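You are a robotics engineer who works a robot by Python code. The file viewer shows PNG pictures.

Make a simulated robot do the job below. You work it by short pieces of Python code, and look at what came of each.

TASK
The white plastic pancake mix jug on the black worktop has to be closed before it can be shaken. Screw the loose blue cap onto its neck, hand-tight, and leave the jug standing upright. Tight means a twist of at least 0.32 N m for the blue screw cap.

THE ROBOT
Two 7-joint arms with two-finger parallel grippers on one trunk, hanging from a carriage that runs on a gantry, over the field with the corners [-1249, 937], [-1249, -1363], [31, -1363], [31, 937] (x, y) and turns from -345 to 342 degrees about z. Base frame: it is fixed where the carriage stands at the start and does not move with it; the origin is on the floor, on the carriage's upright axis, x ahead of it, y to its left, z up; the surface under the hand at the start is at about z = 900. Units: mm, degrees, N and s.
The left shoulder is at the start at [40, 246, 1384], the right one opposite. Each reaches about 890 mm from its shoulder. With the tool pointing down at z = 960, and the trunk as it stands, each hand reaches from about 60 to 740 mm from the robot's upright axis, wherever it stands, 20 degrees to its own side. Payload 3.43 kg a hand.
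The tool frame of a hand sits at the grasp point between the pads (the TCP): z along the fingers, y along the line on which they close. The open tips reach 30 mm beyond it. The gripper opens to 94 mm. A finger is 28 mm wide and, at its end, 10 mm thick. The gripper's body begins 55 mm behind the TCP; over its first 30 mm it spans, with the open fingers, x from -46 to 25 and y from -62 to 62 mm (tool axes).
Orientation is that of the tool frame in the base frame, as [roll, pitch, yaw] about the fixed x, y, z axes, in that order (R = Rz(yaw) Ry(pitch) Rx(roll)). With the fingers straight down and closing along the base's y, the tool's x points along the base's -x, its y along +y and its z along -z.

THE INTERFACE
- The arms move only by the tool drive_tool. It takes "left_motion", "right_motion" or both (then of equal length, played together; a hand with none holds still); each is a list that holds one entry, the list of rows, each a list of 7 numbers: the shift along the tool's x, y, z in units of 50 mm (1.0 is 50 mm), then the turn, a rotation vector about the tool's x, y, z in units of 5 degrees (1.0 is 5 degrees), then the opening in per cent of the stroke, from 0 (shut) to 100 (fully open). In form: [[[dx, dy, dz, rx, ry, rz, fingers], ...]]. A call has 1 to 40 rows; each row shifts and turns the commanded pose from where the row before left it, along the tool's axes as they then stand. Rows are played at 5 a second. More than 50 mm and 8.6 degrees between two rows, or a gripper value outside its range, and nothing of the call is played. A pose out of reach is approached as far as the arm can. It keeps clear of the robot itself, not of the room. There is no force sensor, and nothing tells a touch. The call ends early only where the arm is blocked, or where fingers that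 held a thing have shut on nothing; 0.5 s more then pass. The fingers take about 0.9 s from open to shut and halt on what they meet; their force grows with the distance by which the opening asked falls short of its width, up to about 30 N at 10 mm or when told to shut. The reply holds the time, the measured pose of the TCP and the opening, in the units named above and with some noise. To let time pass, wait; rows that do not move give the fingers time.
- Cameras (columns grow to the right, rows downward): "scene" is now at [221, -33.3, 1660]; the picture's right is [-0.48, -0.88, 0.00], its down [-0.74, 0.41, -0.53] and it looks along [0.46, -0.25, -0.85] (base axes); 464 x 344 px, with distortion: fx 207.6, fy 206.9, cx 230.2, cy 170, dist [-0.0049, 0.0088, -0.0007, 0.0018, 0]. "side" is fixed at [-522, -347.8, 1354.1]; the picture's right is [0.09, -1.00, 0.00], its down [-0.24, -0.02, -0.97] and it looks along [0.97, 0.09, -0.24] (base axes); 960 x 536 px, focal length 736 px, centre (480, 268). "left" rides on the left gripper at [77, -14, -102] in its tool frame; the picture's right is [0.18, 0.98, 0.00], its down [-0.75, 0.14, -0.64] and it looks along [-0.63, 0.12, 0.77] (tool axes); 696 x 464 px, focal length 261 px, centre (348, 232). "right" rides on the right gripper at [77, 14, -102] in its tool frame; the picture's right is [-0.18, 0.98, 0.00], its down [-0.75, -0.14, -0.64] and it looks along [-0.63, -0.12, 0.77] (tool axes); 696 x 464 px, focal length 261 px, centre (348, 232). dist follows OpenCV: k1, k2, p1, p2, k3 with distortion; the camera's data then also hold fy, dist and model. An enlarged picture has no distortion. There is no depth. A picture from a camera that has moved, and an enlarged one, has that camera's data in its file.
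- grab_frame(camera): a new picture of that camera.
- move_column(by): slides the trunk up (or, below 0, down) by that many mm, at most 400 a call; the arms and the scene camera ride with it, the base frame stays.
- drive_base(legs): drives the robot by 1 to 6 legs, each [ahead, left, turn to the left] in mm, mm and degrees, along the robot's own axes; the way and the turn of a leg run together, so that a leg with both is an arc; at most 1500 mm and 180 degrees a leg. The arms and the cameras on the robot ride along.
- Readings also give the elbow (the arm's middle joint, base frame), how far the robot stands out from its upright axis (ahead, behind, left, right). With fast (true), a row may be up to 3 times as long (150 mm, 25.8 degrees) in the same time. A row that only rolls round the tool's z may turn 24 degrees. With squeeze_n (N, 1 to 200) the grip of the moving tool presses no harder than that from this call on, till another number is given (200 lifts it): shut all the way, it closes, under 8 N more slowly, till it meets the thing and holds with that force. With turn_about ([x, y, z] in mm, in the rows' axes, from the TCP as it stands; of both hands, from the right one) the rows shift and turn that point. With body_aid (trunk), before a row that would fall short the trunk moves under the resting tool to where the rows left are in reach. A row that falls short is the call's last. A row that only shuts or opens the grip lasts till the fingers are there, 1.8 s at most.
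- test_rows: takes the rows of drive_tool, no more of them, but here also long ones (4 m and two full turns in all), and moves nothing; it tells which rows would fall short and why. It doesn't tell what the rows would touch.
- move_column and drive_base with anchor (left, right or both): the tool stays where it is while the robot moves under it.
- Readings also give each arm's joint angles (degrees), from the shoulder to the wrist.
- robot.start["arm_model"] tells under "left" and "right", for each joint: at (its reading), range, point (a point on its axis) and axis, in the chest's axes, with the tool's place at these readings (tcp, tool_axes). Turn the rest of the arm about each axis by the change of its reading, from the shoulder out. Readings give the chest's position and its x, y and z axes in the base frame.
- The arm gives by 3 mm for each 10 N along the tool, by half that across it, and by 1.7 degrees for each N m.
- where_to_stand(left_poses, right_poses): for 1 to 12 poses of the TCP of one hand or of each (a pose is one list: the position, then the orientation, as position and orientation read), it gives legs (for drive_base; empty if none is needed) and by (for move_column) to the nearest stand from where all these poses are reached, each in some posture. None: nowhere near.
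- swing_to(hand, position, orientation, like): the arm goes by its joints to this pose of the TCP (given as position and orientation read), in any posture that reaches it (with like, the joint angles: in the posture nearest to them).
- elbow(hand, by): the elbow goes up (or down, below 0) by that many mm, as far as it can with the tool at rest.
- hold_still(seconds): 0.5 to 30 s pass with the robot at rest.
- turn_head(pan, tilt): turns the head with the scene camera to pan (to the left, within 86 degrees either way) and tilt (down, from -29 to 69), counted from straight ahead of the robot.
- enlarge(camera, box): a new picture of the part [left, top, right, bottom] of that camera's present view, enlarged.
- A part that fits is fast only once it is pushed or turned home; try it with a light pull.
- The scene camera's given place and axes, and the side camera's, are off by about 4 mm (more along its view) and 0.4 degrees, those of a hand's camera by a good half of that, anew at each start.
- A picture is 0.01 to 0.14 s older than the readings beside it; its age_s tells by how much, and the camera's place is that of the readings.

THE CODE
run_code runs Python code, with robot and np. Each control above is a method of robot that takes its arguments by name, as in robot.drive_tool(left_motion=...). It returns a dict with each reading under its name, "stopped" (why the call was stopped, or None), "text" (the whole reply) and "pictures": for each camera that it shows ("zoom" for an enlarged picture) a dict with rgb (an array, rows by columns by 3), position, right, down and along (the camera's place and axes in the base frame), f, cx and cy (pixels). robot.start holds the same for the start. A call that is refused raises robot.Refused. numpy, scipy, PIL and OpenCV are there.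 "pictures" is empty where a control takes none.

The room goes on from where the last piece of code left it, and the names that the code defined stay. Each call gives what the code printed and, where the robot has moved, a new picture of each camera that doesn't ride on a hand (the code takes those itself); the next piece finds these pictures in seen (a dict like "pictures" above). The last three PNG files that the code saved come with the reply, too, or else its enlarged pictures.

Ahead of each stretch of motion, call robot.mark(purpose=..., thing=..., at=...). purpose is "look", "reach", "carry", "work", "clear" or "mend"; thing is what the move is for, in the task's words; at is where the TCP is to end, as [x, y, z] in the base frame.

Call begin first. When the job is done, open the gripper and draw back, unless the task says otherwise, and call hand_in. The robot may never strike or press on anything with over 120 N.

Request:
begin()

```text
The code runs in /workdir/runs/start0.
t: 0.0
left_position: [540.1, 374.5, 1363.6]
left_orientation: [179.9, 0.1, 180.0]
left_finger_gap: 94.1
left_joint angles: [134.0, -11.4, 121.5, 75.2, 83.7, 46.4, -144.1]
left_elbow: [296.4, 204.2, 1606.5]
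right_position: [340.4, -430.4, 1299.7]
right_orientation: [180.0, 0.0, -180.0]
right_finger_gap: 93.7
right_joint angles: [1.7, 120.8, 12.7, 122.7, -83.6, 33.2, 127.6]
right_elbow: [66.0, -532.1, 1564.7]
trunk travel left (down, up): [-537.0, 244.0]
robot x, y, heading: [-1.7, 1.4, 0.3]
stands out: [595.0, 94.0, 470.0, 618.0]
chest position: [0.4, -0.3, 1384.3]
chest axes: [[1.0, 0.0, 0.0], [0.0, 1.0, 0.0], [0.0, 0.0, 1.0]]
head pan, tilt: [-28.7, 58.1]
at 0 s; pictures: scene, side
```

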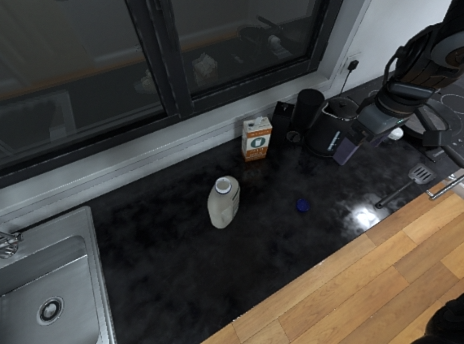

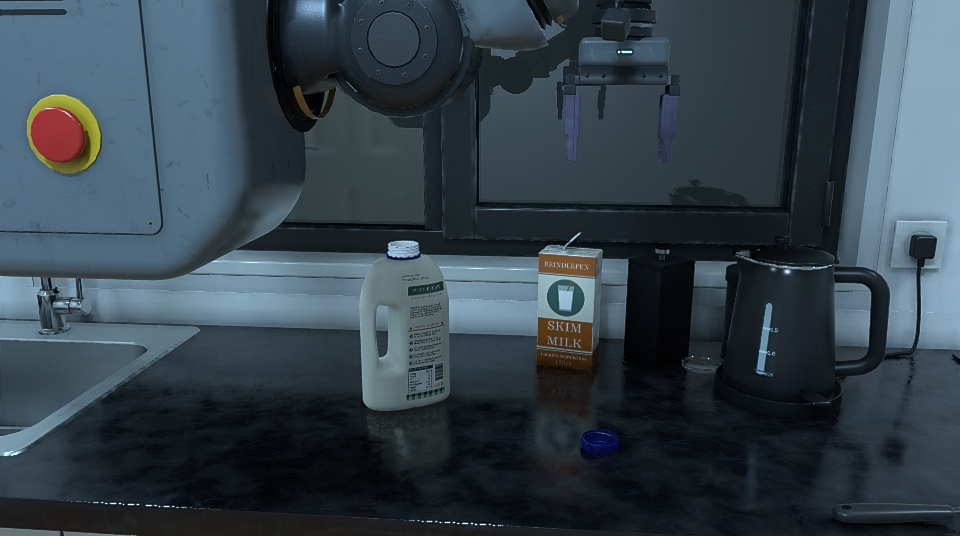

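```python
import numpy as np, cv2, json
from PIL import Image
print(robot.start.keys())
print(robot.start['arm_model'])
for k,v in robot.start['pictures'].items():
    print(k,{a:b for a,b in v.items() if a!='rgb'})
z1=robot.enlarge(camera='side',box=[340,225,480,425])
z2=robot.enlarge(camera='side',box=[560,410,640,470])
z3=robot.enlarge(camera='scene',box=[190,165,260,240])
for z in (z1,z2,z3):
    print(z['text']); p=z['pictures']['zoom']; print(p['rgb'].shape,{a:b for a,b in p.items() if a!='rgb'})
```

```text
dict_keys(['stopped', 'text', 't', 'left_position', 'left_orientation', 'left_finger_gap', 'left_joint angles', 'left_elbow', 'right_position', 'right_orientation', 'right_finger_gap', 'right_joint angles', 'right_elbow', 'trunk travel left (down, up)', 'robot x, y, heading', 'stands out', 'chest position', 'chest axes', 'head pan, tilt', 'pictures', 'arm_model'])
{'left': {'at': [134.03, -11.39, 121.49, 75.21, 83.65, 46.44, -144.07], 'range': [[-66.0, 170.0], [-23.0, 147.0], [-147.0, 147.0], [2.0, 144.0], [-84.0, 84.0], [-115.0, 115.0], [-172.0, 172.0]], 'point': [[40.0, 173.2, 0.0], [40.0, 246.2, 0.0], [111.6, 226.1, 69.3], [293.9, 205.4, 222.8], [494.8, 407.3, 223.9], [540.7, 374.0, 170.0], [540.7, 374.0, 115.0]], 'axis': [[0.0, -1.0, 0.0], [-0.695, 0.0, 0.719], [-0.7049, 0.1975, -0.6813], [-0.5184, 0.5121, 0.6848], [-0.5579, 0.4043, -0.7247], [0.5868, 0.8098, 0.0], [-0.0001, 0.0, 1.0]], 'slides': [False, False, False, False, False, False, False], 'tcp': [540.7, 374.0, -20.0], 'tool_axes': [[-1.0, 0.0, -0.0001], [0.0, 1.0, 0.0], [0.0001, 0.0, -1.0]]}, 'right': {'at': [1.66, 120.8, 12.68, 122.65, -83.56, 33.23, 127.65], 'range': [[-66.0, 170.0], [-23.0, 147.0], [-147.0, 147.0], [2.0, 144.0], [-84.0, 84.0], [-115.0, 115.0], [-172.0, 172.0]], 'point': [[40.0,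 -173.2, 0.0], [40.0, -246.2, 0.0], [38.5, -333.5, 52.0], [65.3, -533.7, 180.2], [314.6, -396.4, 170.8], [340.8, -430.3, 105.5], [340.8, -430.3, 50.5]], 'axis': [[0.0, -1.0, 0.0], [-0.9996, 0.0, -0.029], [-0.0149, -0.859, 0.5118], [-0.2438, 0.4996, 0.8313], [0.5107, -0.6625, 0.5479], [0.7919, 0.6106, 0.0002], [0.0001, 0.0002, -1.0]], 'slides': [False, False, False, False, False, False, False], 'tcp': [340.8, -430.3, -84.5], 'tool_axes': [[-1.0, 0.0002, -0.0001], [0.0002, 1.0, 0.0002], [0.0001, 0.0002, -1.0]]}}
scene {'position': array([ 221. ,  -33.3, 1660. ]), 'right': array([-0.4795, -0.8776,  0.    ]), 'down': array([-0.7449,  0.407 , -0.5287]), 'along': array([ 0.464 , -0.2535, -0.8488]), 'f': 207.6, 'cx': 230.2, 'cy': 170.0, 'fy': 206.9, 'dist': array([-0.0049,  0.0088, -0.0007,  0.0018,  0.    ]), 'model': 'radial', 'age_s': 0.033}
right {'position': array([ 264.9, -416.2, 1401.7]), 'right': array([ 1.857e-01,  9.826e-01, -1.000e-04]), 'down': array([ 0.7526, -0.1423,  0.6429]), 'along': array([ 0.6317, -0.1195, -0.766 ]), 'f': 261.0, 'cx': 348.0, 'cy': 232.0, 'age_s': 0.036}
left {'position': array([ 463. ,  360.4, 1466.4]), 'right': array([-0.1836,  0.983 , -0.001 ]), 'down': array([0.7535, 0.1414, 0.6421]), 'along': array([ 0.6314,  0.1171, -0.7666]), 'f': 261.0, 'cx': 348.0, 'cy': 232.0, 'age_s': 0.043}
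side {'position': array([-522. , -347.8, 1354.1]), 'right': array([ 0.0899, -0.9959,  0.    ]), 'down': array([-0.2372, -0.0214, -0.9712]), 'along': array([ 0.9673,  0.0873, -0.2382]), 'f': 736.3, 'cx': 480.0, 'cy': 268.0, 'age_s': 0.039}
2.68 times; it has an f, cx and cy of its own
(536, 960, 3) {'position': array([-522. , -347.8, 1354.1]), 'right': array([ 0.0899, -0.9959,  0.    ]), 'down': array([-0.2372, -0.0214, -0.9712]), 'along': array([ 0.9673,  0.0873, -0.2382]), 'f': 1973.3, 'cx': 667.6, 'cy': 115.2, 'age_s': 0.039}
8.93 times; it has an f, cx and cy of its own
(536, 960, 3) {'position': array([-522. , -347.8, 1354.1]), 'right': array([ 0.0899, -0.9959,  0.    ]), 'down': array([-0.2372, -0.0214, -0.9712]), 'along': array([ 0.9673,  0.0873, -0.2382]), 'f': 6577.8, 'cx': -592.0, 'cy': -1268.5, 'age_s': 0.039}
4.61 times; it has an f, cx and cy of its own
(348, 464, 3) {'position': array([ 221. ,  -33.3, 1660. ]), 'right': array([-0.4795, -0.8776,  0.    ]), 'down': array([-0.7449,  0.407 , -0.5287]), 'along': array([ 0.464 , -0.2535, -0.8488]), 'f': 957.6, 'cx': 256.2, 'cy': 23.2, 'age_s': 0.033}
at 0 s; pictures: 002_zoom.png, 003_zoom.png, 004_zoom.png
```

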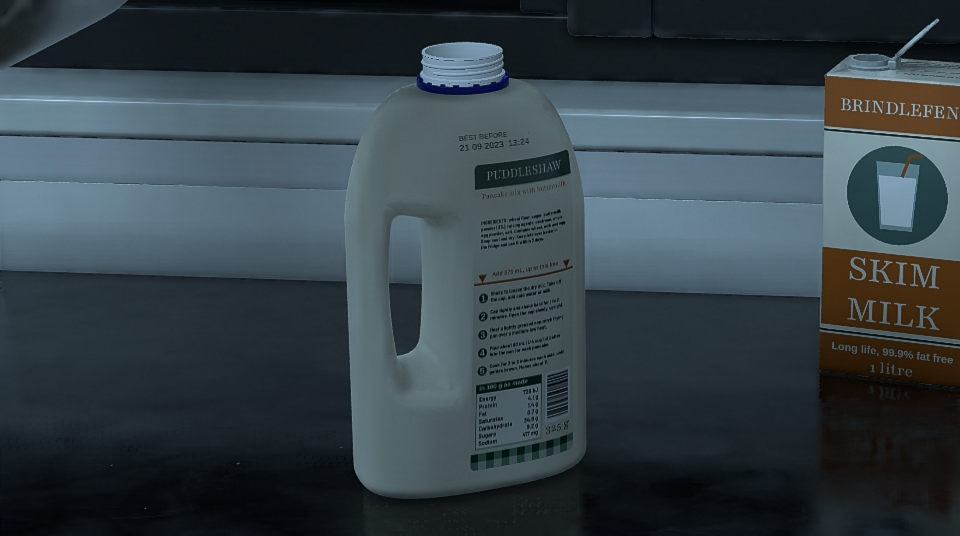

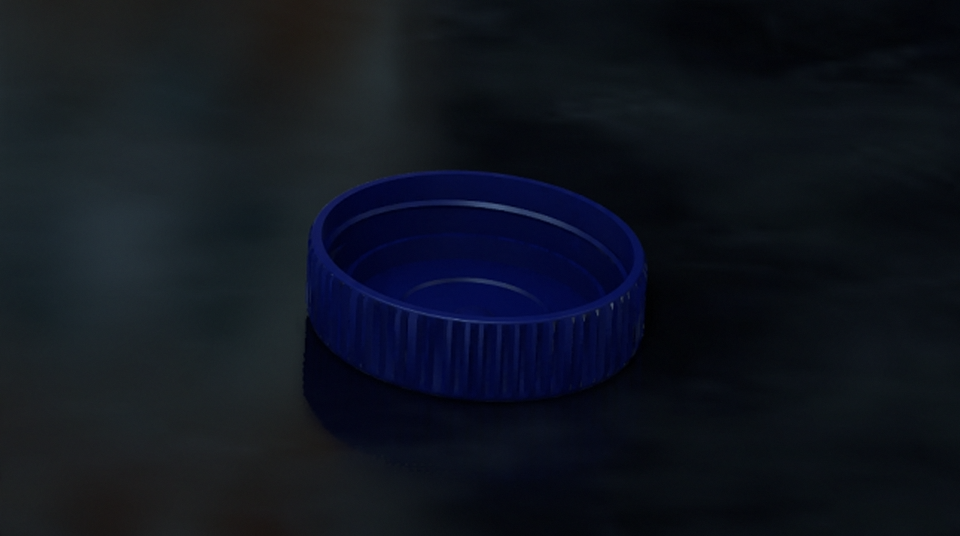

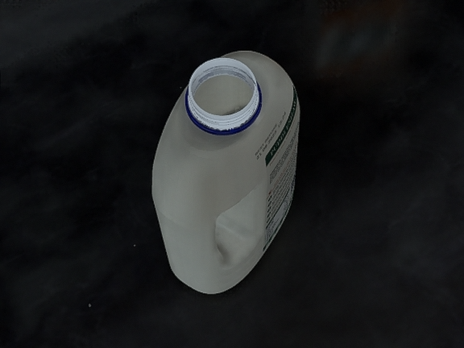

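```python
Z1=z1['pictures']['zoom'];Z2=z2['pictures']['zoom'];Z3=z3['pictures']['zoom']
def save(p,name,gain=1.0,gamma=1.0,scale=1):
    a=p['rgb'] if isinstance(p,dict) else p
    a=(np.clip((a/255.0*gain),0,1)**gamma*255).astype(np.uint8)
    if scale!=1: a=cv2.resize(a,None,fx=scale,fy=scale,interpolation=cv2.INTER_CUBIC)
    Image.fromarray(a).save(name)
save(robot.start['pictures']['left'],'l.png',gamma=0.7)
save(robot.start['pictures']['right'],'r.png',gamma=0.7)
Z4=robot.enlarge(camera='scene',box=[272,182,332,227])['pictures']['zoom']
save(Z4,'z4.png',gamma=0.6,scale=2)
```

```text
at 0 s; pictures: l.png, r.png, z4.png
```

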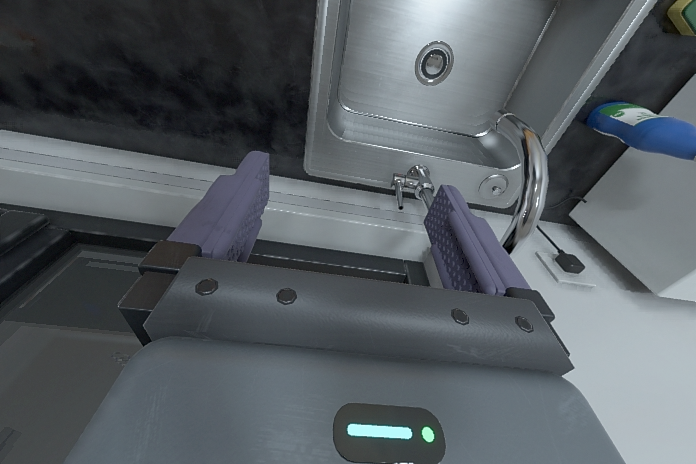

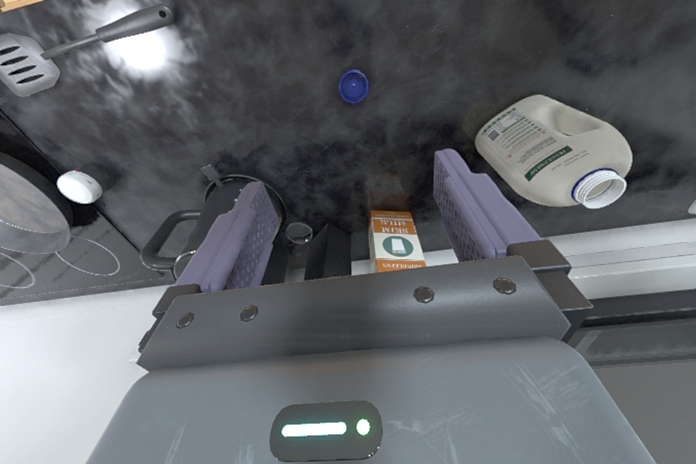

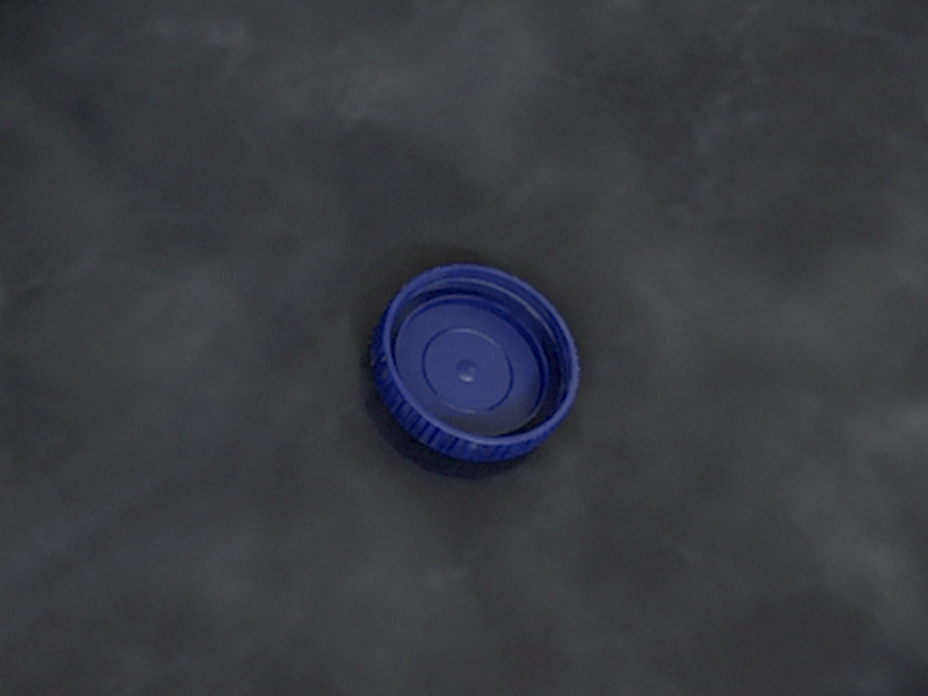

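```python
Z5=robot.enlarge(camera='right',box=[305,55,401,119])['pictures']['zoom']
Z6=robot.enlarge(camera='right',box=[460,85,655,215])['pictures']['zoom']
Z7=robot.enlarge(camera='side',box=[350,225,457,285])['pictures']['zoom']
save(Z5,'z5.png',gamma=0.7);save(Z6,'z6.png',gamma=0.7);save(Z7,'z7.png',gamma=0.7)
```

```text
at 0 s; pictures: z5.png, z6.png, z7.png
```

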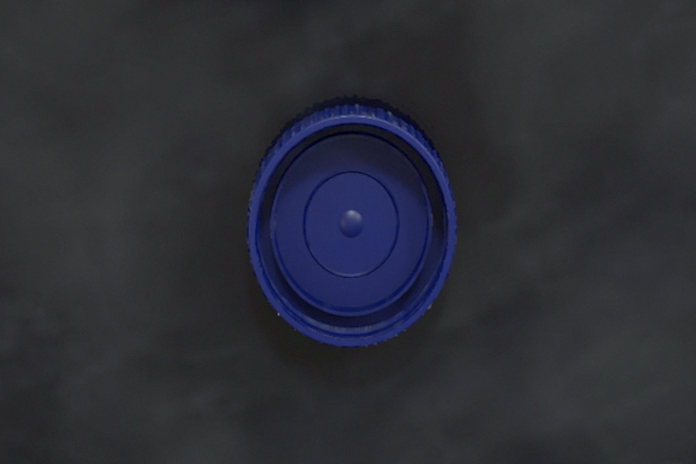

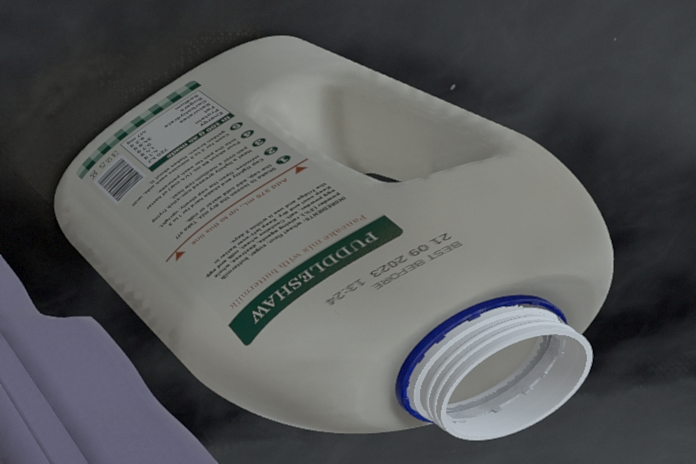

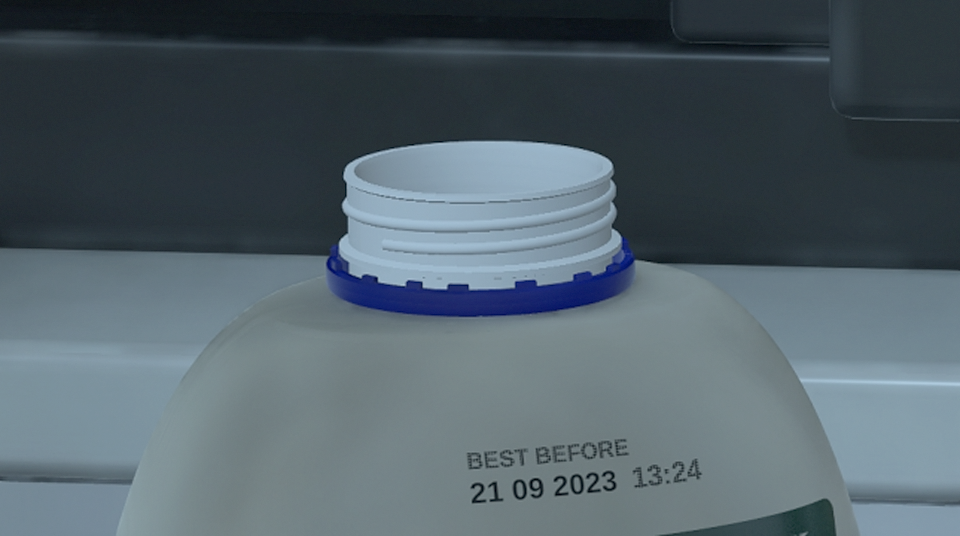

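```python
from scipy.spatial.transform import Rotation as Rot
from scipy.optimize import least_squares
np.set_printoptions(precision=2,suppress=True,linewidth=150)
def ray(p,u,v):
    d=p['along']+p['right']*(u-p['cx'])/p['f']+p['down']*(v-p['cy'])/p.get('fy',p['f'])
    return np.array(p['position'],float),d/np.linalg.norm(d)
def proj(p,X):
    X=np.atleast_2d(X)-p['position']
    z=X@p['along']
    return np.stack([p['cx']+p['f']*(X@p['right'])/z,p['cy']+p.get('fy',p['f'])*(X@p['down'])/z],1)
def tri(obs):
    A=np.zeros((3,3));b=np.zeros(3)
    for p,u,v in obs:
        o,d=ray(p,u,v);M=np.eye(3)-np.outer(d,d);A+=M;b+=M@o
    X=np.linalg.solve(A,b)
    return X,[float(round(np.linalg.norm(np.cross(X-ray(p,u,v)[0],ray(p,u,v)[1])),1)) for p,u,v in obs]
def onz(p,u,v,z):
    o,d=ray(p,u,v);return o+d*(z-o[2])/d[2]
neckobs=[(Z7,479,171),(Z6,516,379),(Z3,223,87)]
capobs=[(Z2,478,247),(Z5,352,231),(Z4,480/2,356/2)]
for o in (neckobs,capobs):
    print(tri(o))
    for i,j in ((0,1),(0,2),(1,2)): print('  ',tri([o[i],o[j]]))
N=tri(neckobs)[0];C=tri(capobs)[0]
print('neck dia',(613-344)/Z7['f']*((N-Z7['position'])@Z7['along']))
print('cap dia',(456-248)/Z5['f']*((C-Z5['position'])@Z5['along']), (648-307)/Z2['f']*((C-Z2['position'])@Z2['along']))
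for u,v in [(354,472),(375,493),(410,499),(470,492),(540,478),(575,466),(586,450)]:
    print(onz(Z1,u,v,900))
# label corners
print(tri([(Z1,476,165),(Z6,386,215)]),tri([(Z1,569,150),(Z6,229,325)]),tri([(Z1,471,470),(Z6,194,81)]))
```

```text
(array([ 476.42, -150.06, 1138.66]), [1.7, 1.9, 1.5])
   (array([ 476.88, -150.69, 1139.11]), [1.6, 1.6])
   (array([ 474.64, -149.26, 1140.42]), [0.8, 0.8])
   (array([ 477.55, -149.79, 1135.76]), [0.9, 0.9])
(array([ 357.24, -423.88,  915.95]), [0.6, 1.7, 1.6])
   (array([ 358.96, -424.05,  915.19]), [0.6, 0.6])
   (array([ 355.47, -423.09,  916.91]), [0.1, 0.1])
   (array([ 357.51, -424.61,  914.23]), [1.6, 1.6])
neck dia 42.30006219915818
cap dia 47.419359611365614 49.1564870716931
[476.75 -82.56 900.  ]
[ 450.73 -100.62  900.  ]
[ 444.93 -121.18  900.  ]
[ 456.63 -151.71  900.  ]
[ 478.12 -186.8   900.  ]
[ 495.85 -203.86  900.  ]
[ 518.47 -207.11  900.  ]
(array([ 440.08, -166.23, 1085.82]), [4.7, 4.7]) (array([ 474.95, -209.71, 1085.85]), [4.9, 4.9]) (array([ 441.27, -156.51,  919.32]), [1.0, 1.0])
at 0 s; pictures: none, as the robot has not moved
```

```python
F1=robot.enlarge(camera='side',box=[520,0,720,170])['pictures']['zoom']
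F2=robot.enlarge(camera='scene',box=[310,60,450,180])['pictures']['zoom']
F3=robot.enlarge(camera='right',box=[150,120,570,330])['pictures']['zoom']
save(F1,'f1.png',gamma=0.7);save(F2,'f2.png',gamma=0.5,scale=2);save(F3,'f3.png',gamma=0.8,scale=1.5)
```

```text
at 0 s; pictures: f1.png, f2.png, f3.png
```

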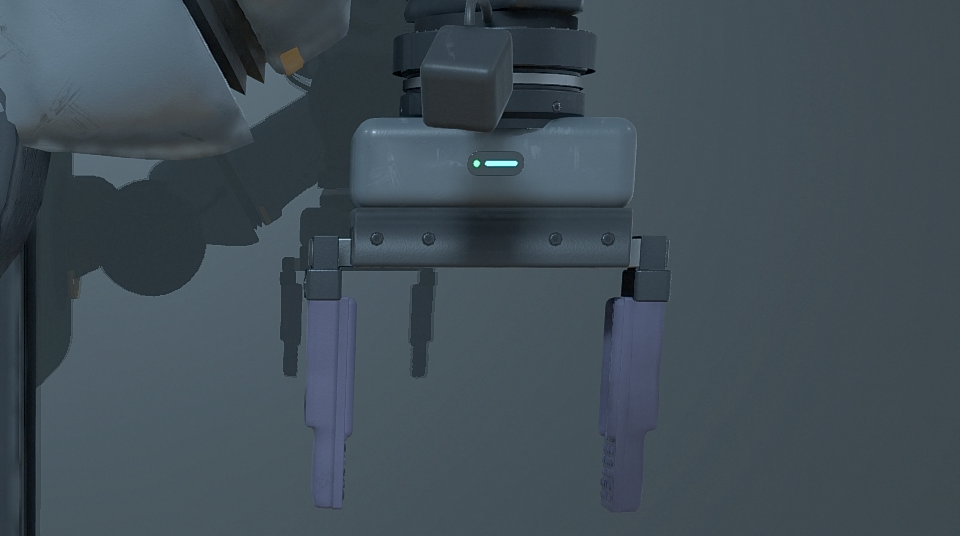

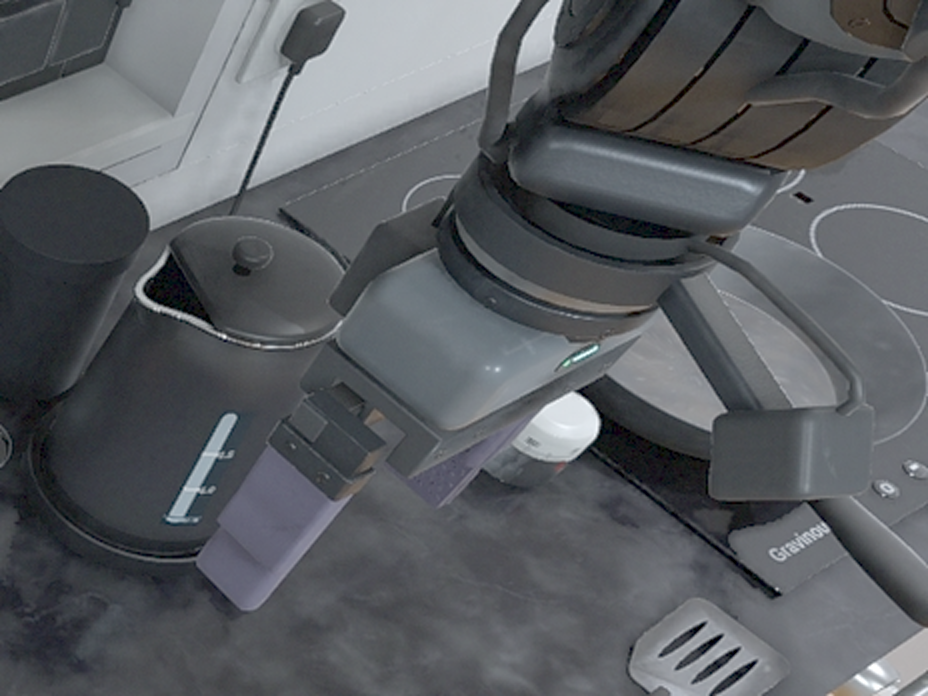

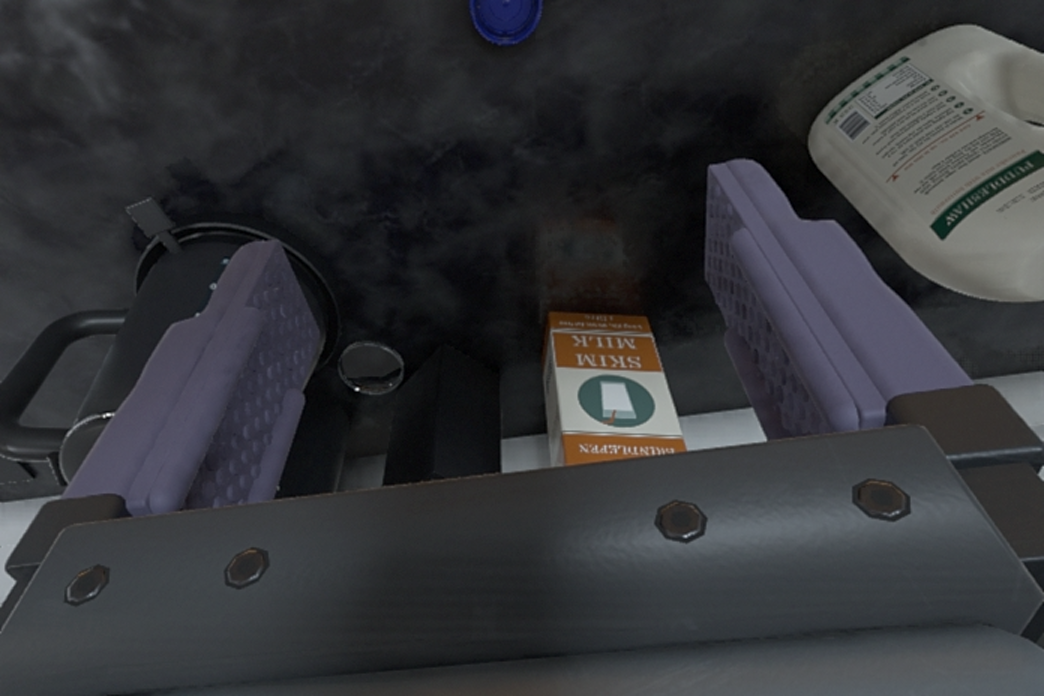

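```python
S=robot.start
def Rof(o): return Rot.from_euler('xyz',o,degrees=True).as_matrix()
def onx(p,u,v,x):
    o,d=ray(p,u,v);return o+d*(x-o[0])/d[0]
for u,v in [(314,507),(341,508),(612,511),(639,511),(355,300),(355,432),(352,266),(632,266),(351,120),(636,120)]:
    print((u,v),onx(F1,u,v,340.6-14)-np.array([340.6,-430.3,1299.7]))
J1=robot.enlarge(camera='side',box=[345,245,470,335])['pictures']['zoom']
J2=robot.enlarge(camera='side',box=[345,330,470,420])['pictures']['zoom']
J3=robot.enlarge(camera='scene',box=[186,172,264,230])['pictures']['zoom']
save(J1,'f1.png',gamma=0.7);save(J2,'f2.png',gamma=0.6);save(J3,'f3.png',gamma=0.6,scale=2)
```

```text
(314, 507) [-14.    59.26 -26.73]
(341, 508) [-14.    49.58 -27.01]
(612, 511) [-14.   -46.49 -27.24]
(639, 511) [-14.   -55.95 -27.16]
(355, 300) [-14.    46.92  46.03]
(355, 432) [-14.    45.44   0.06]
(352, 266) [-14.    48.34  57.68]
(632, 266) [-14.   -48.43  57.65]
(351, 120) [-14.    50.26 106.83]
(636, 120) [-14.   -46.87 106.29]
at 0 s; pictures: f1.png, f2.png, f3.png
```

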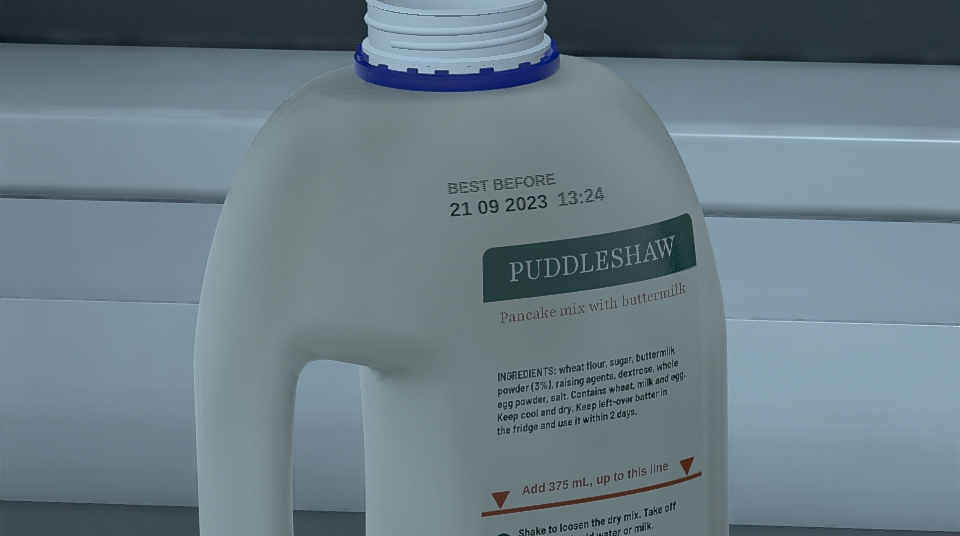

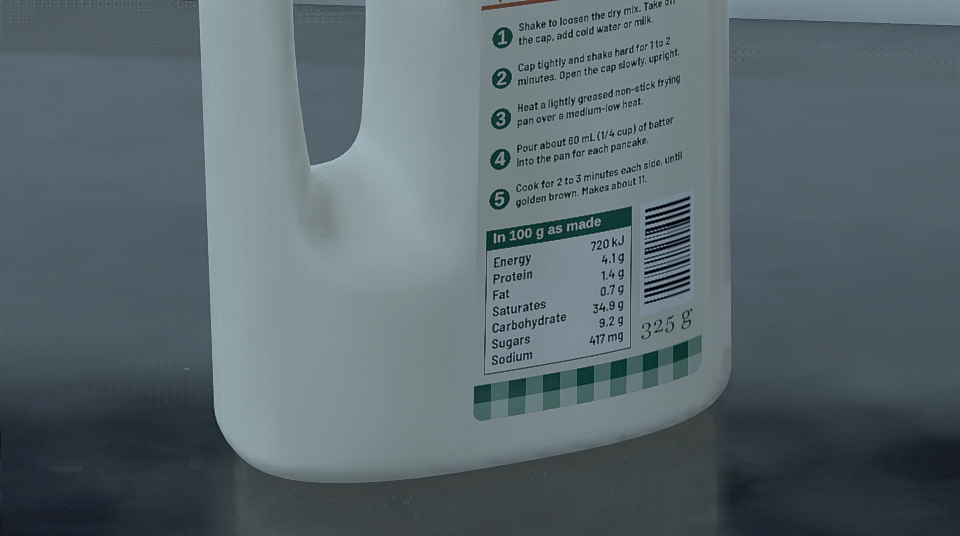

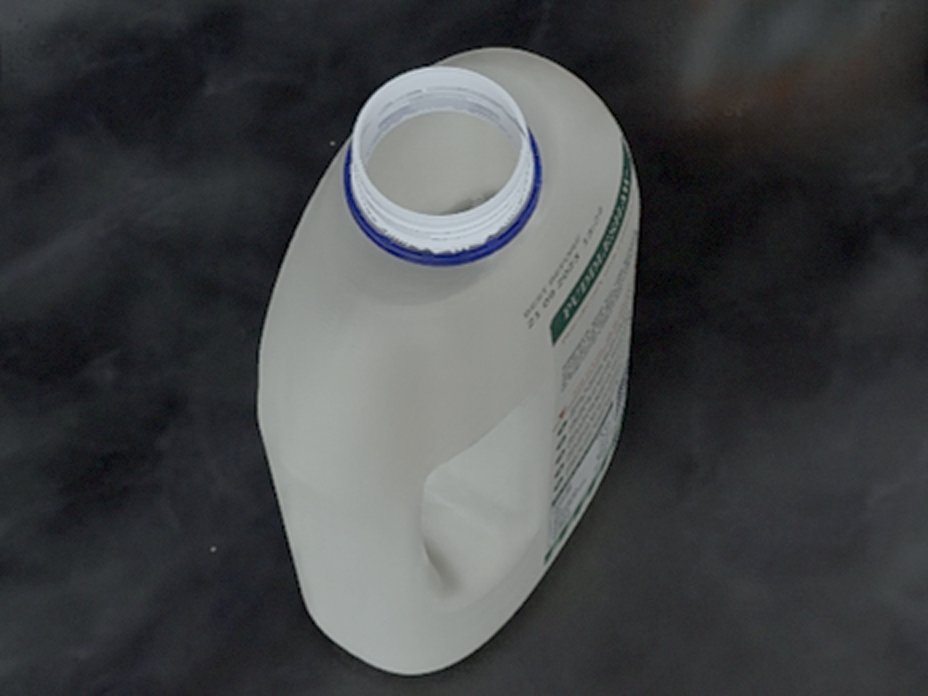

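```python
pts=[tri([(J1,483,302),(Z6,403,235),(J3,554/2,344/2)]),
     tri([(J1,696,264),(Z6,229,325)]),
     tri([(J1,501,508),(Z6,296,166)]),
     tri([(J1,687,474),(Z6,175,251)]),
     tri([(J2,487,232),(Z6,243,123)]),
     tri([(J2,632,207),(Z6,167,161)]),
     tri([(J2,474,387),(Z6,202,88),(J3,546/2,553/2)]),
     tri([(J2,702,337),(Z6,80,178)]),
     ]
for p in pts: print(p)
P=np.array([p[0] for p in pts])
# silhouettes (vertical edges)
sil=[(J2,208,280),(J2,731,200),(Z6,110,285),(Z6,400,85),(J3,290/2,540/2),(J3,630/2,370/2)]
def sec(q,n=200):
    cx,cy,a,b,th,e=q
    t=np.linspace(0,2*np.pi,n,endpoint=False)
    x=a*np.sign(np.cos(t))*abs(np.cos(t))**(2/e);y=b*np.sign(np.sin(t))*abs(np.sin(t))**(2/e)
    c,s=np.cos(np.radians(th)),np.sin(np.radians(th))
    return np.stack([cx+c*x-s*y,cy+s*x+c*y],1)
def res(q):
    Q=sec(q,720);r=[]
    for p,u,v in sil:
        o,d=ray(p,u,v);n=np.array([-d[1],d[0]]);n/=np.linalg.norm(n)
        s=(Q-o[:2])@n
        r.append(s.max() if abs(s.max())<abs(s.min()) else s.min())
    cx,cy,a,b,th,e=q;c,s=np.cos(np.radians(th)),np.sin(np.radians(th))
    for p in P:
        x=c*(p[0]-cx)+s*(p[1]-cy);y=-s*(p[0]-cx)+c*(p[1]-cy)
        r.append(((abs(x/a)**e+abs(y/b)**e)**(1/e)-1)*b)
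    r+=[0.5*(cx-N[0]),0.5*(cy-N[1])]
    return r
f=least_squares(res,[476,-150,75,38,-50,3]);print(f.x,f.fun)
jq=f.x
ax=np.array([np.cos(np.radians(jq[4])),np.sin(np.radians(jq[4])),0]);nx=np.array([-ax[1],ax[0],0])
for p in P: print((p-N)@ax,(p-N)@nx,p[2])
def onplane(p,u,v,X0,n):
    o,d=ray(p,u,v);return o+d*((X0-o)@n)/(d@n)
for nm,p,u,v,off in [('hole top',J1,330,358,0),('hole bot',J2,325,165,0),('hole L',J1,292,450,0),('hole R',J1,365,450,15),('rim top',J1,370,330,-30),('rim bot',J2,380,280,-30),('rim R',J2,455,150,-35)]:
    X=onplane(p,u,v,N+nx*off,nx);print(nm,(X-N)@ax,X[2])
```

```text
(array([ 445.1 , -160.51, 1076.67]), [2.3, 6.5, 5.0])
(array([ 481.46, -206.4 , 1073.85]), [1.2, 1.2])
(array([ 444.63, -164.83, 1023.47]), [1.4, 1.4])
(array([ 473.31, -205.08, 1023.61]), [1.6, 1.6])
(array([ 446.45, -158.13,  966.12]), [0.7, 0.7])
(array([ 455.78, -191.13,  970.29]), [1.3, 1.3])
(array([ 438.85, -157.56,  929.01]), [1.5, 2.8, 2.5])
(array([ 476.18, -207.21,  927.53]), [1.5, 1.5])
[ 477.79 -150.2    65.13   35.72  -66.27    2.42] [-0.97 -1.71  2.06  0.17  1.09  1.87 -1.63 -2.64  0.52 -0.58 -3.8   2.78  2.99 -0.49  0.68 -0.07]
-3.036609870403246 -32.88016206223409 1076.6727074552946
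53.6093027200229 -18.06948278014421 1073.8546860965357
0.7240031046675208 -35.04790232312115 1023.4659873768613
49.11836790964403 -24.998516217879565 1023.6135247347758
-4.676973120976171 -30.68775561663633 966.1180302828255
29.290303297547847 -35.42286301707632 970.293393316416
-8.248361304056221 -37.41094705328175 929.0101779229967
52.22540708138084 -23.22523341719649 927.5268965110948
hole top -33.05397357291756 1054.2626982924673
hole bot -36.79317337048717 975.5616670061829
hole L -42.92352634870155 1032.31843362
hole R -22.369538839869453 1025.626133485886
rim top -29.182602129938484 1069.1573793135128
rim bot -30.136782771858737 956.5523632077121
rim R -12.29329715080406 988.9154616424029
at 0 s; pictures: none, as the robot has not moved
```

```python
AM=robot.start['arm_model']
def fk(h,q,full=False):
    m=AM[h];R=np.eye(3);t=np.zeros(3);pts=[];axs=[]
    for i in range(7):
        a=np.array(m['axis'][i]);a/=np.linalg.norm(a);p=np.array(m['point'][i])
        pts.append(R@p+t);axs.append(R@a)
        Ri=Rot.from_rotvec(a*np.radians(q[i]-m['at'][i])).as_matrix()
        t=R@(p-Ri@p)+t;R=R@Ri
    P=R@np.array(m['tcp'])+t;RR=R@np.array(m['tool_axes']).T
    return (P,RR,np.array(pts),np.array(axs)) if full else (P,RR)
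def ik(h,P,R,q0,w=0.02,wm=0.0):
    rg=np.array(AM[h]['range']);mid=rg.mean(1);half=(rg[:,1]-rg[:,0])/2
    def r(q):
        p,RR=fk(h,q)
        return np.r_[p-P,200*Rot.from_matrix(RR.T@R).as_rotvec(),w*(q-q0),wm*(((q-mid)/half)**3)[:6]]
    f=least_squares(r,np.clip(q0,rg[:,0]+.1,rg[:,1]-.1),bounds=(rg[:,0],rg[:,1]))
    return f.x,np.linalg.norm(f.fun[:6])
def RZX(z,x):
    z=np.array(z,float);z/=np.linalg.norm(z);x=np.array(x,float);x=x-z*(x@z);x/=np.linalg.norm(x)
    return np.stack([x,np.cross(z,x),z],1)
def Rdown(a): return RZX([0,0,-1],[np.cos(np.radians(a)),np.sin(np.radians(a)),0])
def follow(h,q,poses,chest,n=8):
    for nm,P,R in poses:
        p0,R0=fk(h,q);rv=Rot.from_matrix(R0.T@R).as_rotvec();em=0
        for s in np.linspace(0,1,n+1)[1:]:
            q,e=ik(h,p0+(np.array(P)-chest-p0)*s,R0@Rot.from_rotvec(rv*s).as_matrix(),q,wm=1.0);em=max(em,e)
        pts=fk(h,q,True)[2]+chest
        print(h,nm,q.round(0),round(em,1),'elbow',pts[3].round(0),'wrist',pts[5].round(0))
    return q
g=robot.grab_frame(camera='side');print(g.keys(),g['text'])
side=S['pictures']['side']
print('edge',onz(side,100,503,900),onz(side,490,525,900))
print('carton',onz(side,537,368,900),onz(side,592,372,900),'kettle',onz(side,780,417,900),'spat',onz(side,835,520,900))
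for dy in (-220,-280):
    chest=np.array([0,dy,1384.]);print(dy)
    H=np.array([380,-330,1200.]);d=np.array([0.0,-1,0])
    a2=np.array([0.47,-0.88,-0.2])
    follow('left',np.array(AM['left']['at']),[('pre',[357,-424,1050],Rdown(-90)),('pick',[357,-424,932],Rdown(-90)),('ho',H-25*d,RZX(d,[0,0,1])),('prehold',[410,-30,1030],RZX(a2,[0,0,1])),('hold',[468,-135,1000],RZX(a2,[0,0,1]))],chest)
    follow('right',np.array(AM['right']['at']),[('mid',[360,-400+dy,1250],Rdown(-45)),('mid',[360,-300+dy,1250],RZX([0,1,-1],[0,1,1])),('ho',H+25*d,RZX(-d,[-1,0,0])),('neck',[476,-150,1165],Rdown(220)),('t',[476,-150,1160],Rdown(110)),('t',[476,-150,1160],Rdown(0)),('t',[476,-150,1160],Rdown(-100))],chest)
```

```text
dict_keys(['stopped', 'text', 'taken', 'pictures']) taken
edge [178.15 144.63 900.  ] [ 174.84 -295.64  900.  ]
carton [ 633.85 -338.85  900.  ] [ 624.17 -429.11  900.  ] kettle [ 476.51 -684.98  900.  ] spat [ 217.7  -666.28  900.  ]
-220
left pre [ 70. -23. 147.   2.  84.  33.  13.] 190.6 elbow [ 330.  -91. 1249.] wrist [ 545. -275. 1143.]
left pick [ 60. -23. 147.   2.  76.  38.   5.] 161.3 elbow [ 302.  -91. 1201.] wrist [ 506. -278. 1055.]
left ho [  68.  -23.   69.    2.   84. -115.  -17.] 168.5 elbow [ 344.  -79. 1272.] wrist [ 565. -186. 1095.]
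left prehold [  49.   10.   77.    2.   84. -115.  -33.] 151.9 elbow [ 292.  116. 1174.] wrist [456. 165. 924.]
left hold [ 51.   4. 112.   2.  84. -80. -33.] 111.0 elbow [ 293.   80. 1163.] wrist [481.  53. 927.]
right mid [ -6. 131.   7. 126. -62.  31.   4.] 0.0 elbow [  94. -721. 1603.] wrist [ 360. -620. 1440.]
right mid [   6.  109.   -8.  125.  -41.   48. -125.] 0.0 elbow [  59. -788. 1494.] wrist [ 360. -654. 1384.]
right ho [ -66.  147.   -1.  110.   81.   35. -172.] 32.9 elbow [ 312. -651. 1471.] wrist [ 409. -552. 1198.]
right neck [ -66.  147.   76.  128.  -53.    2. -172.] 209.2 elbow [ 318. -625. 1499.] wrist [ 360. -313. 1378.]
right t [ -66.  147.   68.  118.  -45.    9. -112.] 141.3 elbow [ 319. -626. 1495.] wrist [ 424. -330. 1356.]
right t [-66. 147.  68. 118. -45.   9.  -2.] 141.3 elbow [ 319. -626. 1495.] wrist [ 424. -330. 1356.]
right t [-66. 147.  68. 118. -45.   9.  98.] 141.3 elbow [ 319. -626. 1495.] wrist [ 424. -330. 1356.]
-280
left pre [ 70. -23. 147.   2.  84.  41.  14.] 176.6 elbow [ 330. -151. 1250.] wrist [ 546. -335. 1145.]
left pick [ 61. -23. 147.   2.  80.  46.  11.] 135.4 elbow [ 306. -151. 1206.] wrist [ 508. -337. 1066.]
left ho [  68.  -19.   67.    2.   84. -115.  -16.] 191.9 elbow [ 350. -118. 1271.] wrist [ 579. -204. 1092.]
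left prehold [  49.   16.   76.    2.   84. -115.  -31.] 145.9 elbow [ 286.   89. 1183.] wrist [446. 169. 939.]
left hold [  51.    7.   88.    2.   84. -103.  -31.] 106.8 elbow [ 300.   41. 1177.] wrist [478.  61. 933.]
right mid [ -6. 131.   7. 126. -62.  31.   4.] 0.0 elbow [  94. -781. 1603.] wrist [ 360. -680. 1440.]
right mid [   6.  109.   -8.  125.  -41.   48. -125.] 0.0 elbow [  59. -848. 1494.] wrist [ 360. -714. 1384.]
right ho [ 100.   45. -147.  108.   53.   43. -172.] 65.6 elbow [ 292. -754. 1400.] wrist [ 441. -542. 1184.]
right neck [ 137.  -23. -147.   87.   -1.   43. -172.] 47.0 elbow [ 267. -378. 1590.] wrist [ 469. -178. 1364.]
right t [ 113.  -16. -116.   69.  -67.   32. -113.] 0.0 elbow [ 337. -404. 1495.] wrist [ 476. -150. 1350.]
right t [ 113.  -16. -115.   69.  -67.   31.   -3.] 0.0 elbow [ 338. -404. 1494.] wrist [ 476. -150. 1350.]
right t [ 113.  -16. -116.   69.  -67.   31.   97.] 0.0 elbow [ 338. -404. 1494.] wrist [ 476. -150. 1350.]
at 0 s; pictures: none, as the robot has not moved
```

```python
def _skew(a): return np.array([[0,-a[2],a[1]],[a[2],0,-a[0]],[-a[1],a[0],0]])
def fkb(h,Q):
    m=AM[h];n=len(Q);R=np.tile(np.eye(3),(n,1,1));t=np.zeros((n,3));pts=[];axs=[]
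    for i in range(7):
        a=np.array(m['axis'][i]);a/=np.linalg.norm(a);p=np.array(m['point'][i]);K=_skew(a)
        pts.append(R@p+t);axs.append(R@a)
        th=np.radians(Q[:,i]-m['at'][i])[:,None,None]
        Ri=np.eye(3)+np.sin(th)*K+(1-np.cos(th))*(K@K)
        t=np.einsum('nij,nj->ni',R,p-Ri@p)+t;R=R@Ri
    return R@np.array(m['tcp'])+t,R@np.array(m['tool_axes']).T,np.stack(pts,1),np.stack(axs,1)
def ikb(h,P,R,Q,it=60):
    rg=np.array(AM[h]['range']).copy();rg[6]=[-999,999];Q=Q.copy()
    for k in range(it):
        p,RR,pts,axs=fkb(h,Q)
        e=np.c_[P-p,200*Rot.from_matrix(R@RR.transpose(0,2,1)).as_rotvec()]
        J=np.concatenate([np.cross(axs,p[:,None]-pts),200*axs],2).transpose(0,2,1)
        dq=np.degrees(np.einsum('nji,nj->ni',J,np.linalg.solve(J@J.transpose(0,2,1)+100*np.eye(6),e[...,None])[...,0]))
        dq*=np.minimum(1,20/np.maximum(abs(dq).max(1),1e-9))[:,None]
        Q=np.clip(Q+dq,rg[:,0],rg[:,1])
    Q[:,6]=(Q[:,6]+180)%360-180
    return Q,np.linalg.norm(e,axis=1),pts
rng=np.random.default_rng(0)
def sols(h,P,R,chest,n=100,Rc=np.eye(3)):
    rg=np.array(AM[h]['range']);Q=rng.uniform(rg[:,0],rg[:,1],(n,7))
    Q,e,pts=ikb(h,Rc.T@(np.array(P)-chest),Rc.T@R,Q);ok=e<0.5;Q=Q[ok];pts=pts[ok]@Rc.T+chest
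    mg=np.minimum(Q-rg[:,0],rg[:,1]-Q)[:,:6].min(1);o=np.argsort(-mg)
    return Q[o],mg[o],pts[o]
def show(h,nm,P,R,chest,Rc=np.eye(3)):
    Q,mg,pts=sols(h,P,R,chest,Rc=Rc)
    if len(Q)==0: print(h,nm,'none');return
    print(h,nm,Q[0].round(0),'mg',mg[0].round(0),'elbow',pts[0,3].round(0),'J3 span',np.unique((Q[:,2]/20).round())*20)
for dy,cz in ((-250,1384),(-330,1384),(-330,1300)):
    chest=np.array([0,dy,cz*1.]);print(dy,cz)
    H=np.array([400,-330,1200.]);d=np.array([0.0,-1,0]);a2=np.array([0.47,-0.88,-0.2])
    for nm,P,R in [('pre',[357,-424,1050],Rdown(-90)),('pick',[357,-424,932],Rdown(-90)),('ho',H-25*d,RZX(d,[0,0,1])),('prehold',[410,-30,1030],RZX(a2,[0,0,1])),('hold',[468,-135,1000],RZX(a2,[0,0,1]))]: show('left',nm,P,R,chest)
    for nm,P,R in [('ho',H+25*d,RZX(-d,[-1,0,0])),('neck',[476,-150,1165],Rdown(220))]: show('right',nm,P,R,chest)
```

```text
-250 1384
left pre [  89.  -19. -102.   76.  -78.    2.  -84.] mg 4.0 elbow [ 350. -144. 1374.] J3 span [-120. -100.]
left pick [  15.  -19.  -51.   77.    0. -101.  143.] mg 4.0 elbow [ 140. -136. 1087.] J3 span [-120. -100.  -80.  -60.  -40.]
left ho [  22.   24.  -30.  114.  -53.   11. -137.] mg 30.0 elbow [ 181.  121. 1101.] J3 span [-140. -120. -100.  -80.  -60.  -40.  -20.   -0.]
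left prehold [ -16.   51.   -7.  110.  -35.   24. -149.] mg 34.0 elbow [   9.  258. 1168.] J3 span [-140. -120. -100.  -80.  -60.  -40.  -20.    0.   20.]
left hold [   2.   38.  -23.  101.  -35.   12. -154.] mg 43.0 elbow [  78.  193. 1109.] J3 span [-140. -120. -100.  -80.  -60.  -40.  -20.    0.   20.]
right ho [ 13.  44. -14. 117. -57.  33. 134.] mg 27.0 elbow [ 124. -725. 1147.] J3 span [-140. -120. -100.  -80.  -60.  -40.  -20.    0.]
right neck [ 113.  -10. -113.   75.  -69.   28.  137.] mg 13.0 elbow [ 347. -407. 1499.] J3 span [-140. -120. -100.]
-330 1384
left pre [ 101.   -8. -113.   97.  -65.    8.  -75.] mg 15.0 elbow [ 368. -162. 1433.] J3 span [-140. -120. -100.]
left pick [  78.   -8. -112.   83.  -69.   -9.  -88.] mg 15.0 elbow [ 362. -160. 1305.] J3 span [-140. -120. -100.  -80.  -60.  -40.  -20.]
left ho [  25.   46.  -38.  119.  -37.   25. -130.] mg 25.0 elbow [ 169.  146. 1169.] J3 span [-140. -120. -100.  -80.  -60.  -40.  -20.   -0.]
left prehold [ -20.   55.    2.  103.  -40.   35. -151.] mg 41.0 elbow [   3.  195. 1192.] J3 span [-140. -120. -100.  -80.  -60.  -40.  -20.   -0.   20.]
left hold [  -0.   46.  -19.   98.  -37.   23. -152.] mg 46.0 elbow [  68.  152. 1140.] J3 span [-140. -120. -100.  -80.  -60.  -40.  -20.   -0.   20.]
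right ho [ 18.  36. -24. 118. -52.  22. 135.] mg 26.0 elbow [ 155. -766. 1126.] J3 span [-140. -120. -100.  -80.  -60.  -40.  -20.   -0.]
right neck none
-330 1300
left pre [ 117.   -8. -112.  102.  -59.   20.  -69.] mg 15.0 elbow [ 342. -158. 1438.] J3 span [-140. -120. -100.]
left pick [  99.  -10. -118.   95.  -60.    6.  -75.] mg 13.0 elbow [ 367. -172. 1336.] J3 span [-140. -120. -100.]
left ho [  24.   31.  -15.  123.  -61.   18. -122.] mg 21.0 elbow [ 187.   82. 1042.] J3 span [-140. -120. -100.  -80.  -60.  -40.  -20.    0.   20.   40.]
left prehold [ -22.   51.   19.  113.  -52.   30. -143.] mg 31.0 elbow [ -11.  186. 1099.] J3 span [-140. -120. -100.  -80.  -60.  -40.  -20.   -0.   20.   40.  140.]
left hold [  -3.   43.   -5.  110.  -47.   15. -145.] mg 34.0 elbow [  59.  147. 1051.] J3 span [-140. -120. -100.  -60.  -40.  -20.    0.   20.]
right ho [ 24.  31. -16. 123. -60.  18. 148.] mg 21.0 elbow [ 188. -745. 1044.] J3 span [-140. -120. -100.  -80.  -60.  -40.  -20.    0.   20.   40.]
right neck none
at 0 s; pictures: none, as the robot has not moved
```

```python
def Rz(a): return Rot.from_euler('z',a,degrees=True).as_matrix()
for x,y,hd in ((0,0,-55),(0,0,-65),(0,-100,-45),(0,-200,-35),(0,-250,-25),(0,-400,0),(0,-450,0)):
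    chest=np.array([x,y,1384.]);print(x,y,hd)
    for nm,P,R in [('hi',[357,-424,1230],Rdown(-90+hd)),('pre',[357,-424,1050],Rdown(-90+hd)),('pick',[357,-424,932],Rdown(-90+hd))]: show('left',nm,P,R,chest,Rz(hd))
for x,y,hd,cz in ((0,0,0,1384),(0,-40,0,1384),(0,-100,0,1384),(0,-100,0,1480),(0,-150,0,1480)):
    chest=np.array([x,y,cz*1.]);print(x,y,hd,cz)
    a2=np.array([0.47,-0.88,-0.15])
    for nm,P,R in [('prehold',[410,-30,1030],RZX(a2,[0,0,1])),('hold',[468,-135,1000],RZX(a2,[0,0,1]))]: show('left',nm,P,R,chest,Rz(hd))
    show('right','neck',[476,-150,1160],Rdown(180),chest,Rz(hd))
print(robot.where_to_stand(left_poses=[[357,-424,932,180,0,-90],[357,-424,1100,180,0,-90]])['text'])
```

```text
0 0 -55
left hi [ 126.    3. -130.   81.  -59.   41. -104.] mg 17.0 elbow [ 386. -128. 1568.] J3 span [-140. -120. -100.]
left pre [ 100.    6. -122.   74.  -63.   18. -110.] mg 21.0 elbow [ 424. -164. 1427.] J3 span [-140. -120. -100.]
left pick [  85.    2. -122.   60.  -59.   11. -117.] mg 25.0 elbow [ 406. -176. 1337.] J3 span [-140. -120. -100.  -80.  -60.  -20.   -0.]
0 0 -65
left hi [ 128.   18. -130.   92.  -63.   35. -111.] mg 17.0 elbow [ 430. -143. 1572.] J3 span [-140. -120. -100.]
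left pre [  99.   22. -117.   86.  -67.   10. -117.] mg 17.0 elbow [ 470. -180. 1420.] J3 span [-140. -120. -100.]
left pick [  85.   19. -118.   74.  -60.    3. -122.] mg 24.0 elbow [ 452. -194. 1340.] J3 span [-140. -120. -100.  -80.  -40.  -20.    0.   20.]
0 -100 -45
left hi [ 132.    5. -127.   97.  -53.   38.  -90.] mg 20.0 elbow [ 394. -139. 1597.] J3 span [-140. -120. -100.]
left pre [ 105.    6. -124.   91.  -57.   15.  -95.] mg 23.0 elbow [ 443. -184. 1455.] J3 span [-140. -120. -100.]
left pick [  84.    6. -117.   77.  -62.    0. -107.] mg 22.0 elbow [ 444. -189. 1335.] J3 span [-140. -120. -100.  -80.  -60.  -40.  -20.    0.]
0 -200 -35
left hi [ 135.    8. -122.  109.  -52.   34.  -81.] mg 25.0 elbow [ 394. -147. 1611.] J3 span [-140. -120. -100.]
left pre [ 104.    9. -119.  103.  -61.    8.  -87.] mg 23.0 elbow [ 460. -192. 1451.] J3 span [-140. -120. -100.]
left pick [  87.    7. -122.   91.  -58.   -3.  -96.] mg 25.0 elbow [ 458. -205. 1352.] J3 span [-140. -120. -100.  -80.  -60.  -40.  -20.   -0.]
0 -250 -25
left hi [ 142.    1. -127.  111.  -39.   37.  -70.] mg 20.0 elbow [ 336. -154. 1640.] J3 span [-140. -120. -100.]
left pre [ 105.    4. -120.  104.  -59.    8.  -81.] mg 25.0 elbow [ 440. -188. 1458.] J3 span [-140. -120. -100.]
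left pick [  84.    4. -117.   91.  -62.   -7.  -93.] mg 22.0 elbow [ 444. -189. 1334.] J3 span [-140. -120. -100.  -80.  -60.  -40.  -20.]
0 -400 0
left hi [ 138.    3. -118.  115.  -47.   34.  -67.] mg 26.0 elbow [ 277. -163. 1628.] J3 span [-140. -120. -100.]
left pre [ 122.  -11. -135.  112.  -33.   14.  -64.] mg 12.0 elbow [ 330. -240. 1540.] J3 span [-140. -100.]
left pick [  82.    2. -116.   96.  -65.  -11.  -87.] mg 19.0 elbow [ 374. -168. 1322.] J3 span [-140. -120. -100.  -80.  -60.  -40.  -20.]
0 -450 0
left hi [ 138.   11. -118.  121.  -51.   31.  -71.] mg 23.0 elbow [ 278. -164. 1624.] J3 span [-140. -120. -100.]
left pre [ 109.    7. -123.  116.  -54.    5.  -75.] mg 24.0 elbow [ 366. -189. 1480.] J3 span [-140. -120. -100.]
left pick [  88.    8. -123.  103.  -58.  -10.  -87.] mg 24.0 elbow [ 378. -185. 1353.] J3 span [-140. -120. -100.  -60.  -40.  -20.   -0.]
0 0 0 1384
left prehold [  -8.   13.  -19.  110.  -42.   -9. -168.] mg 34.0 elbow [  22.  311. 1050.] J3 span [-140. -120. -100.  -80.  -60.  -40.  -20.   -0.   20.]
left hold [  42.   23.  -91.   90.   16.   -3. -133.] mg 46.0 elbow [ 258.  350. 1144.] J3 span [-140. -120. -100.  -80.  -60.  -40.  -20.   -0.]
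right neck [ 119.   27. -122.  106.  -66.   20.  166.] mg 18.0 elbow [ 322. -378. 1522.] J3 span [-140. -120. -100.]
0 -40 0 1384
left prehold [ -10.   15.  -13.  111.  -47.   -6. -166.] mg 33.0 elbow [  13.  285. 1054.] J3 span [-140. -100.  -80.  -60.  -40.  -20.    0.   20.]
left hold [  42.   29.  -91.   94.   15.   -1. -133.] mg 50.0 elbow [ 249.  343. 1153.] J3 span [-140. -120. -100.  -80.  -60.  -40.  -20.   -0.]
right neck [ 125.   18. -130.  105.  -55.   25.  174.] mg 17.0 elbow [ 323. -366. 1556.] J3 span [-140. -120. -100.]
0 -100 0 1384
left prehold [ -12.   21.   -7.  112.  -50.    1. -162.] mg 32.0 elbow [   6.  262. 1066.] J3 span [-140. -120. -100.  -80.  -60.  -40.  -20.    0.   20.]
left hold [   9.   24.  -40.   98.  -24.    2. -158.] mg 46.0 elbow [ 116.  267. 1075.] J3 span [-140. -120. -100.  -80.  -60.  -40.  -20.    0.   20.]
right neck [ 122.   10. -125.  100.  -57.   26.  178.] mg 22.0 elbow [ 337. -382. 1546.] J3 span [-140. -120. -100.]
0 -100 0 1480
left prehold [  -7.   27.  -22.   96.  -36.   14. -169.] mg 48.0 elbow [  29.  292. 1173.] J3 span [-140. -120. -100.  -80.  -60.  -40.  -20.    0.   20.]
left hold [  35.   29.  -91.   79.   19.   15. -134.] mg 52.0 elbow [ 218.  284. 1225.] J3 span [-140. -120. -100.  -80.  -60.  -40.  -20.   -0.   20.]
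right neck [ 114.    6. -133.   97.  -47.   18.  180.] mg 14.0 elbow [ 360. -358. 1596.] J3 span [-140. -100.]
0 -150 0 1480
left prehold [  -7.   36.  -24.   96.  -32.   21. -164.] mg 48.0 elbow [  33.  285. 1197.] J3 span [-140. -120. -100.  -80.  -60.  -40.  -20.    0.   20.]
left hold [  32.   35.  -85.   82.   15.   20. -136.] mg 58.0 elbow [ 197.  267. 1231.] J3 span [-140. -120. -100.  -80.  -60.  -40.  -20.   -0.   20.   40.]
right neck [ 107.    2. -124.   90.  -57.   17.  178.] mg 23.0 elbow [ 369. -383. 1564.] J3 span [-140. -120. -100.]
legs: [[0.0, -225.0, 0.0]]
by: -200.0
at 0 s; pictures: scene, side
```

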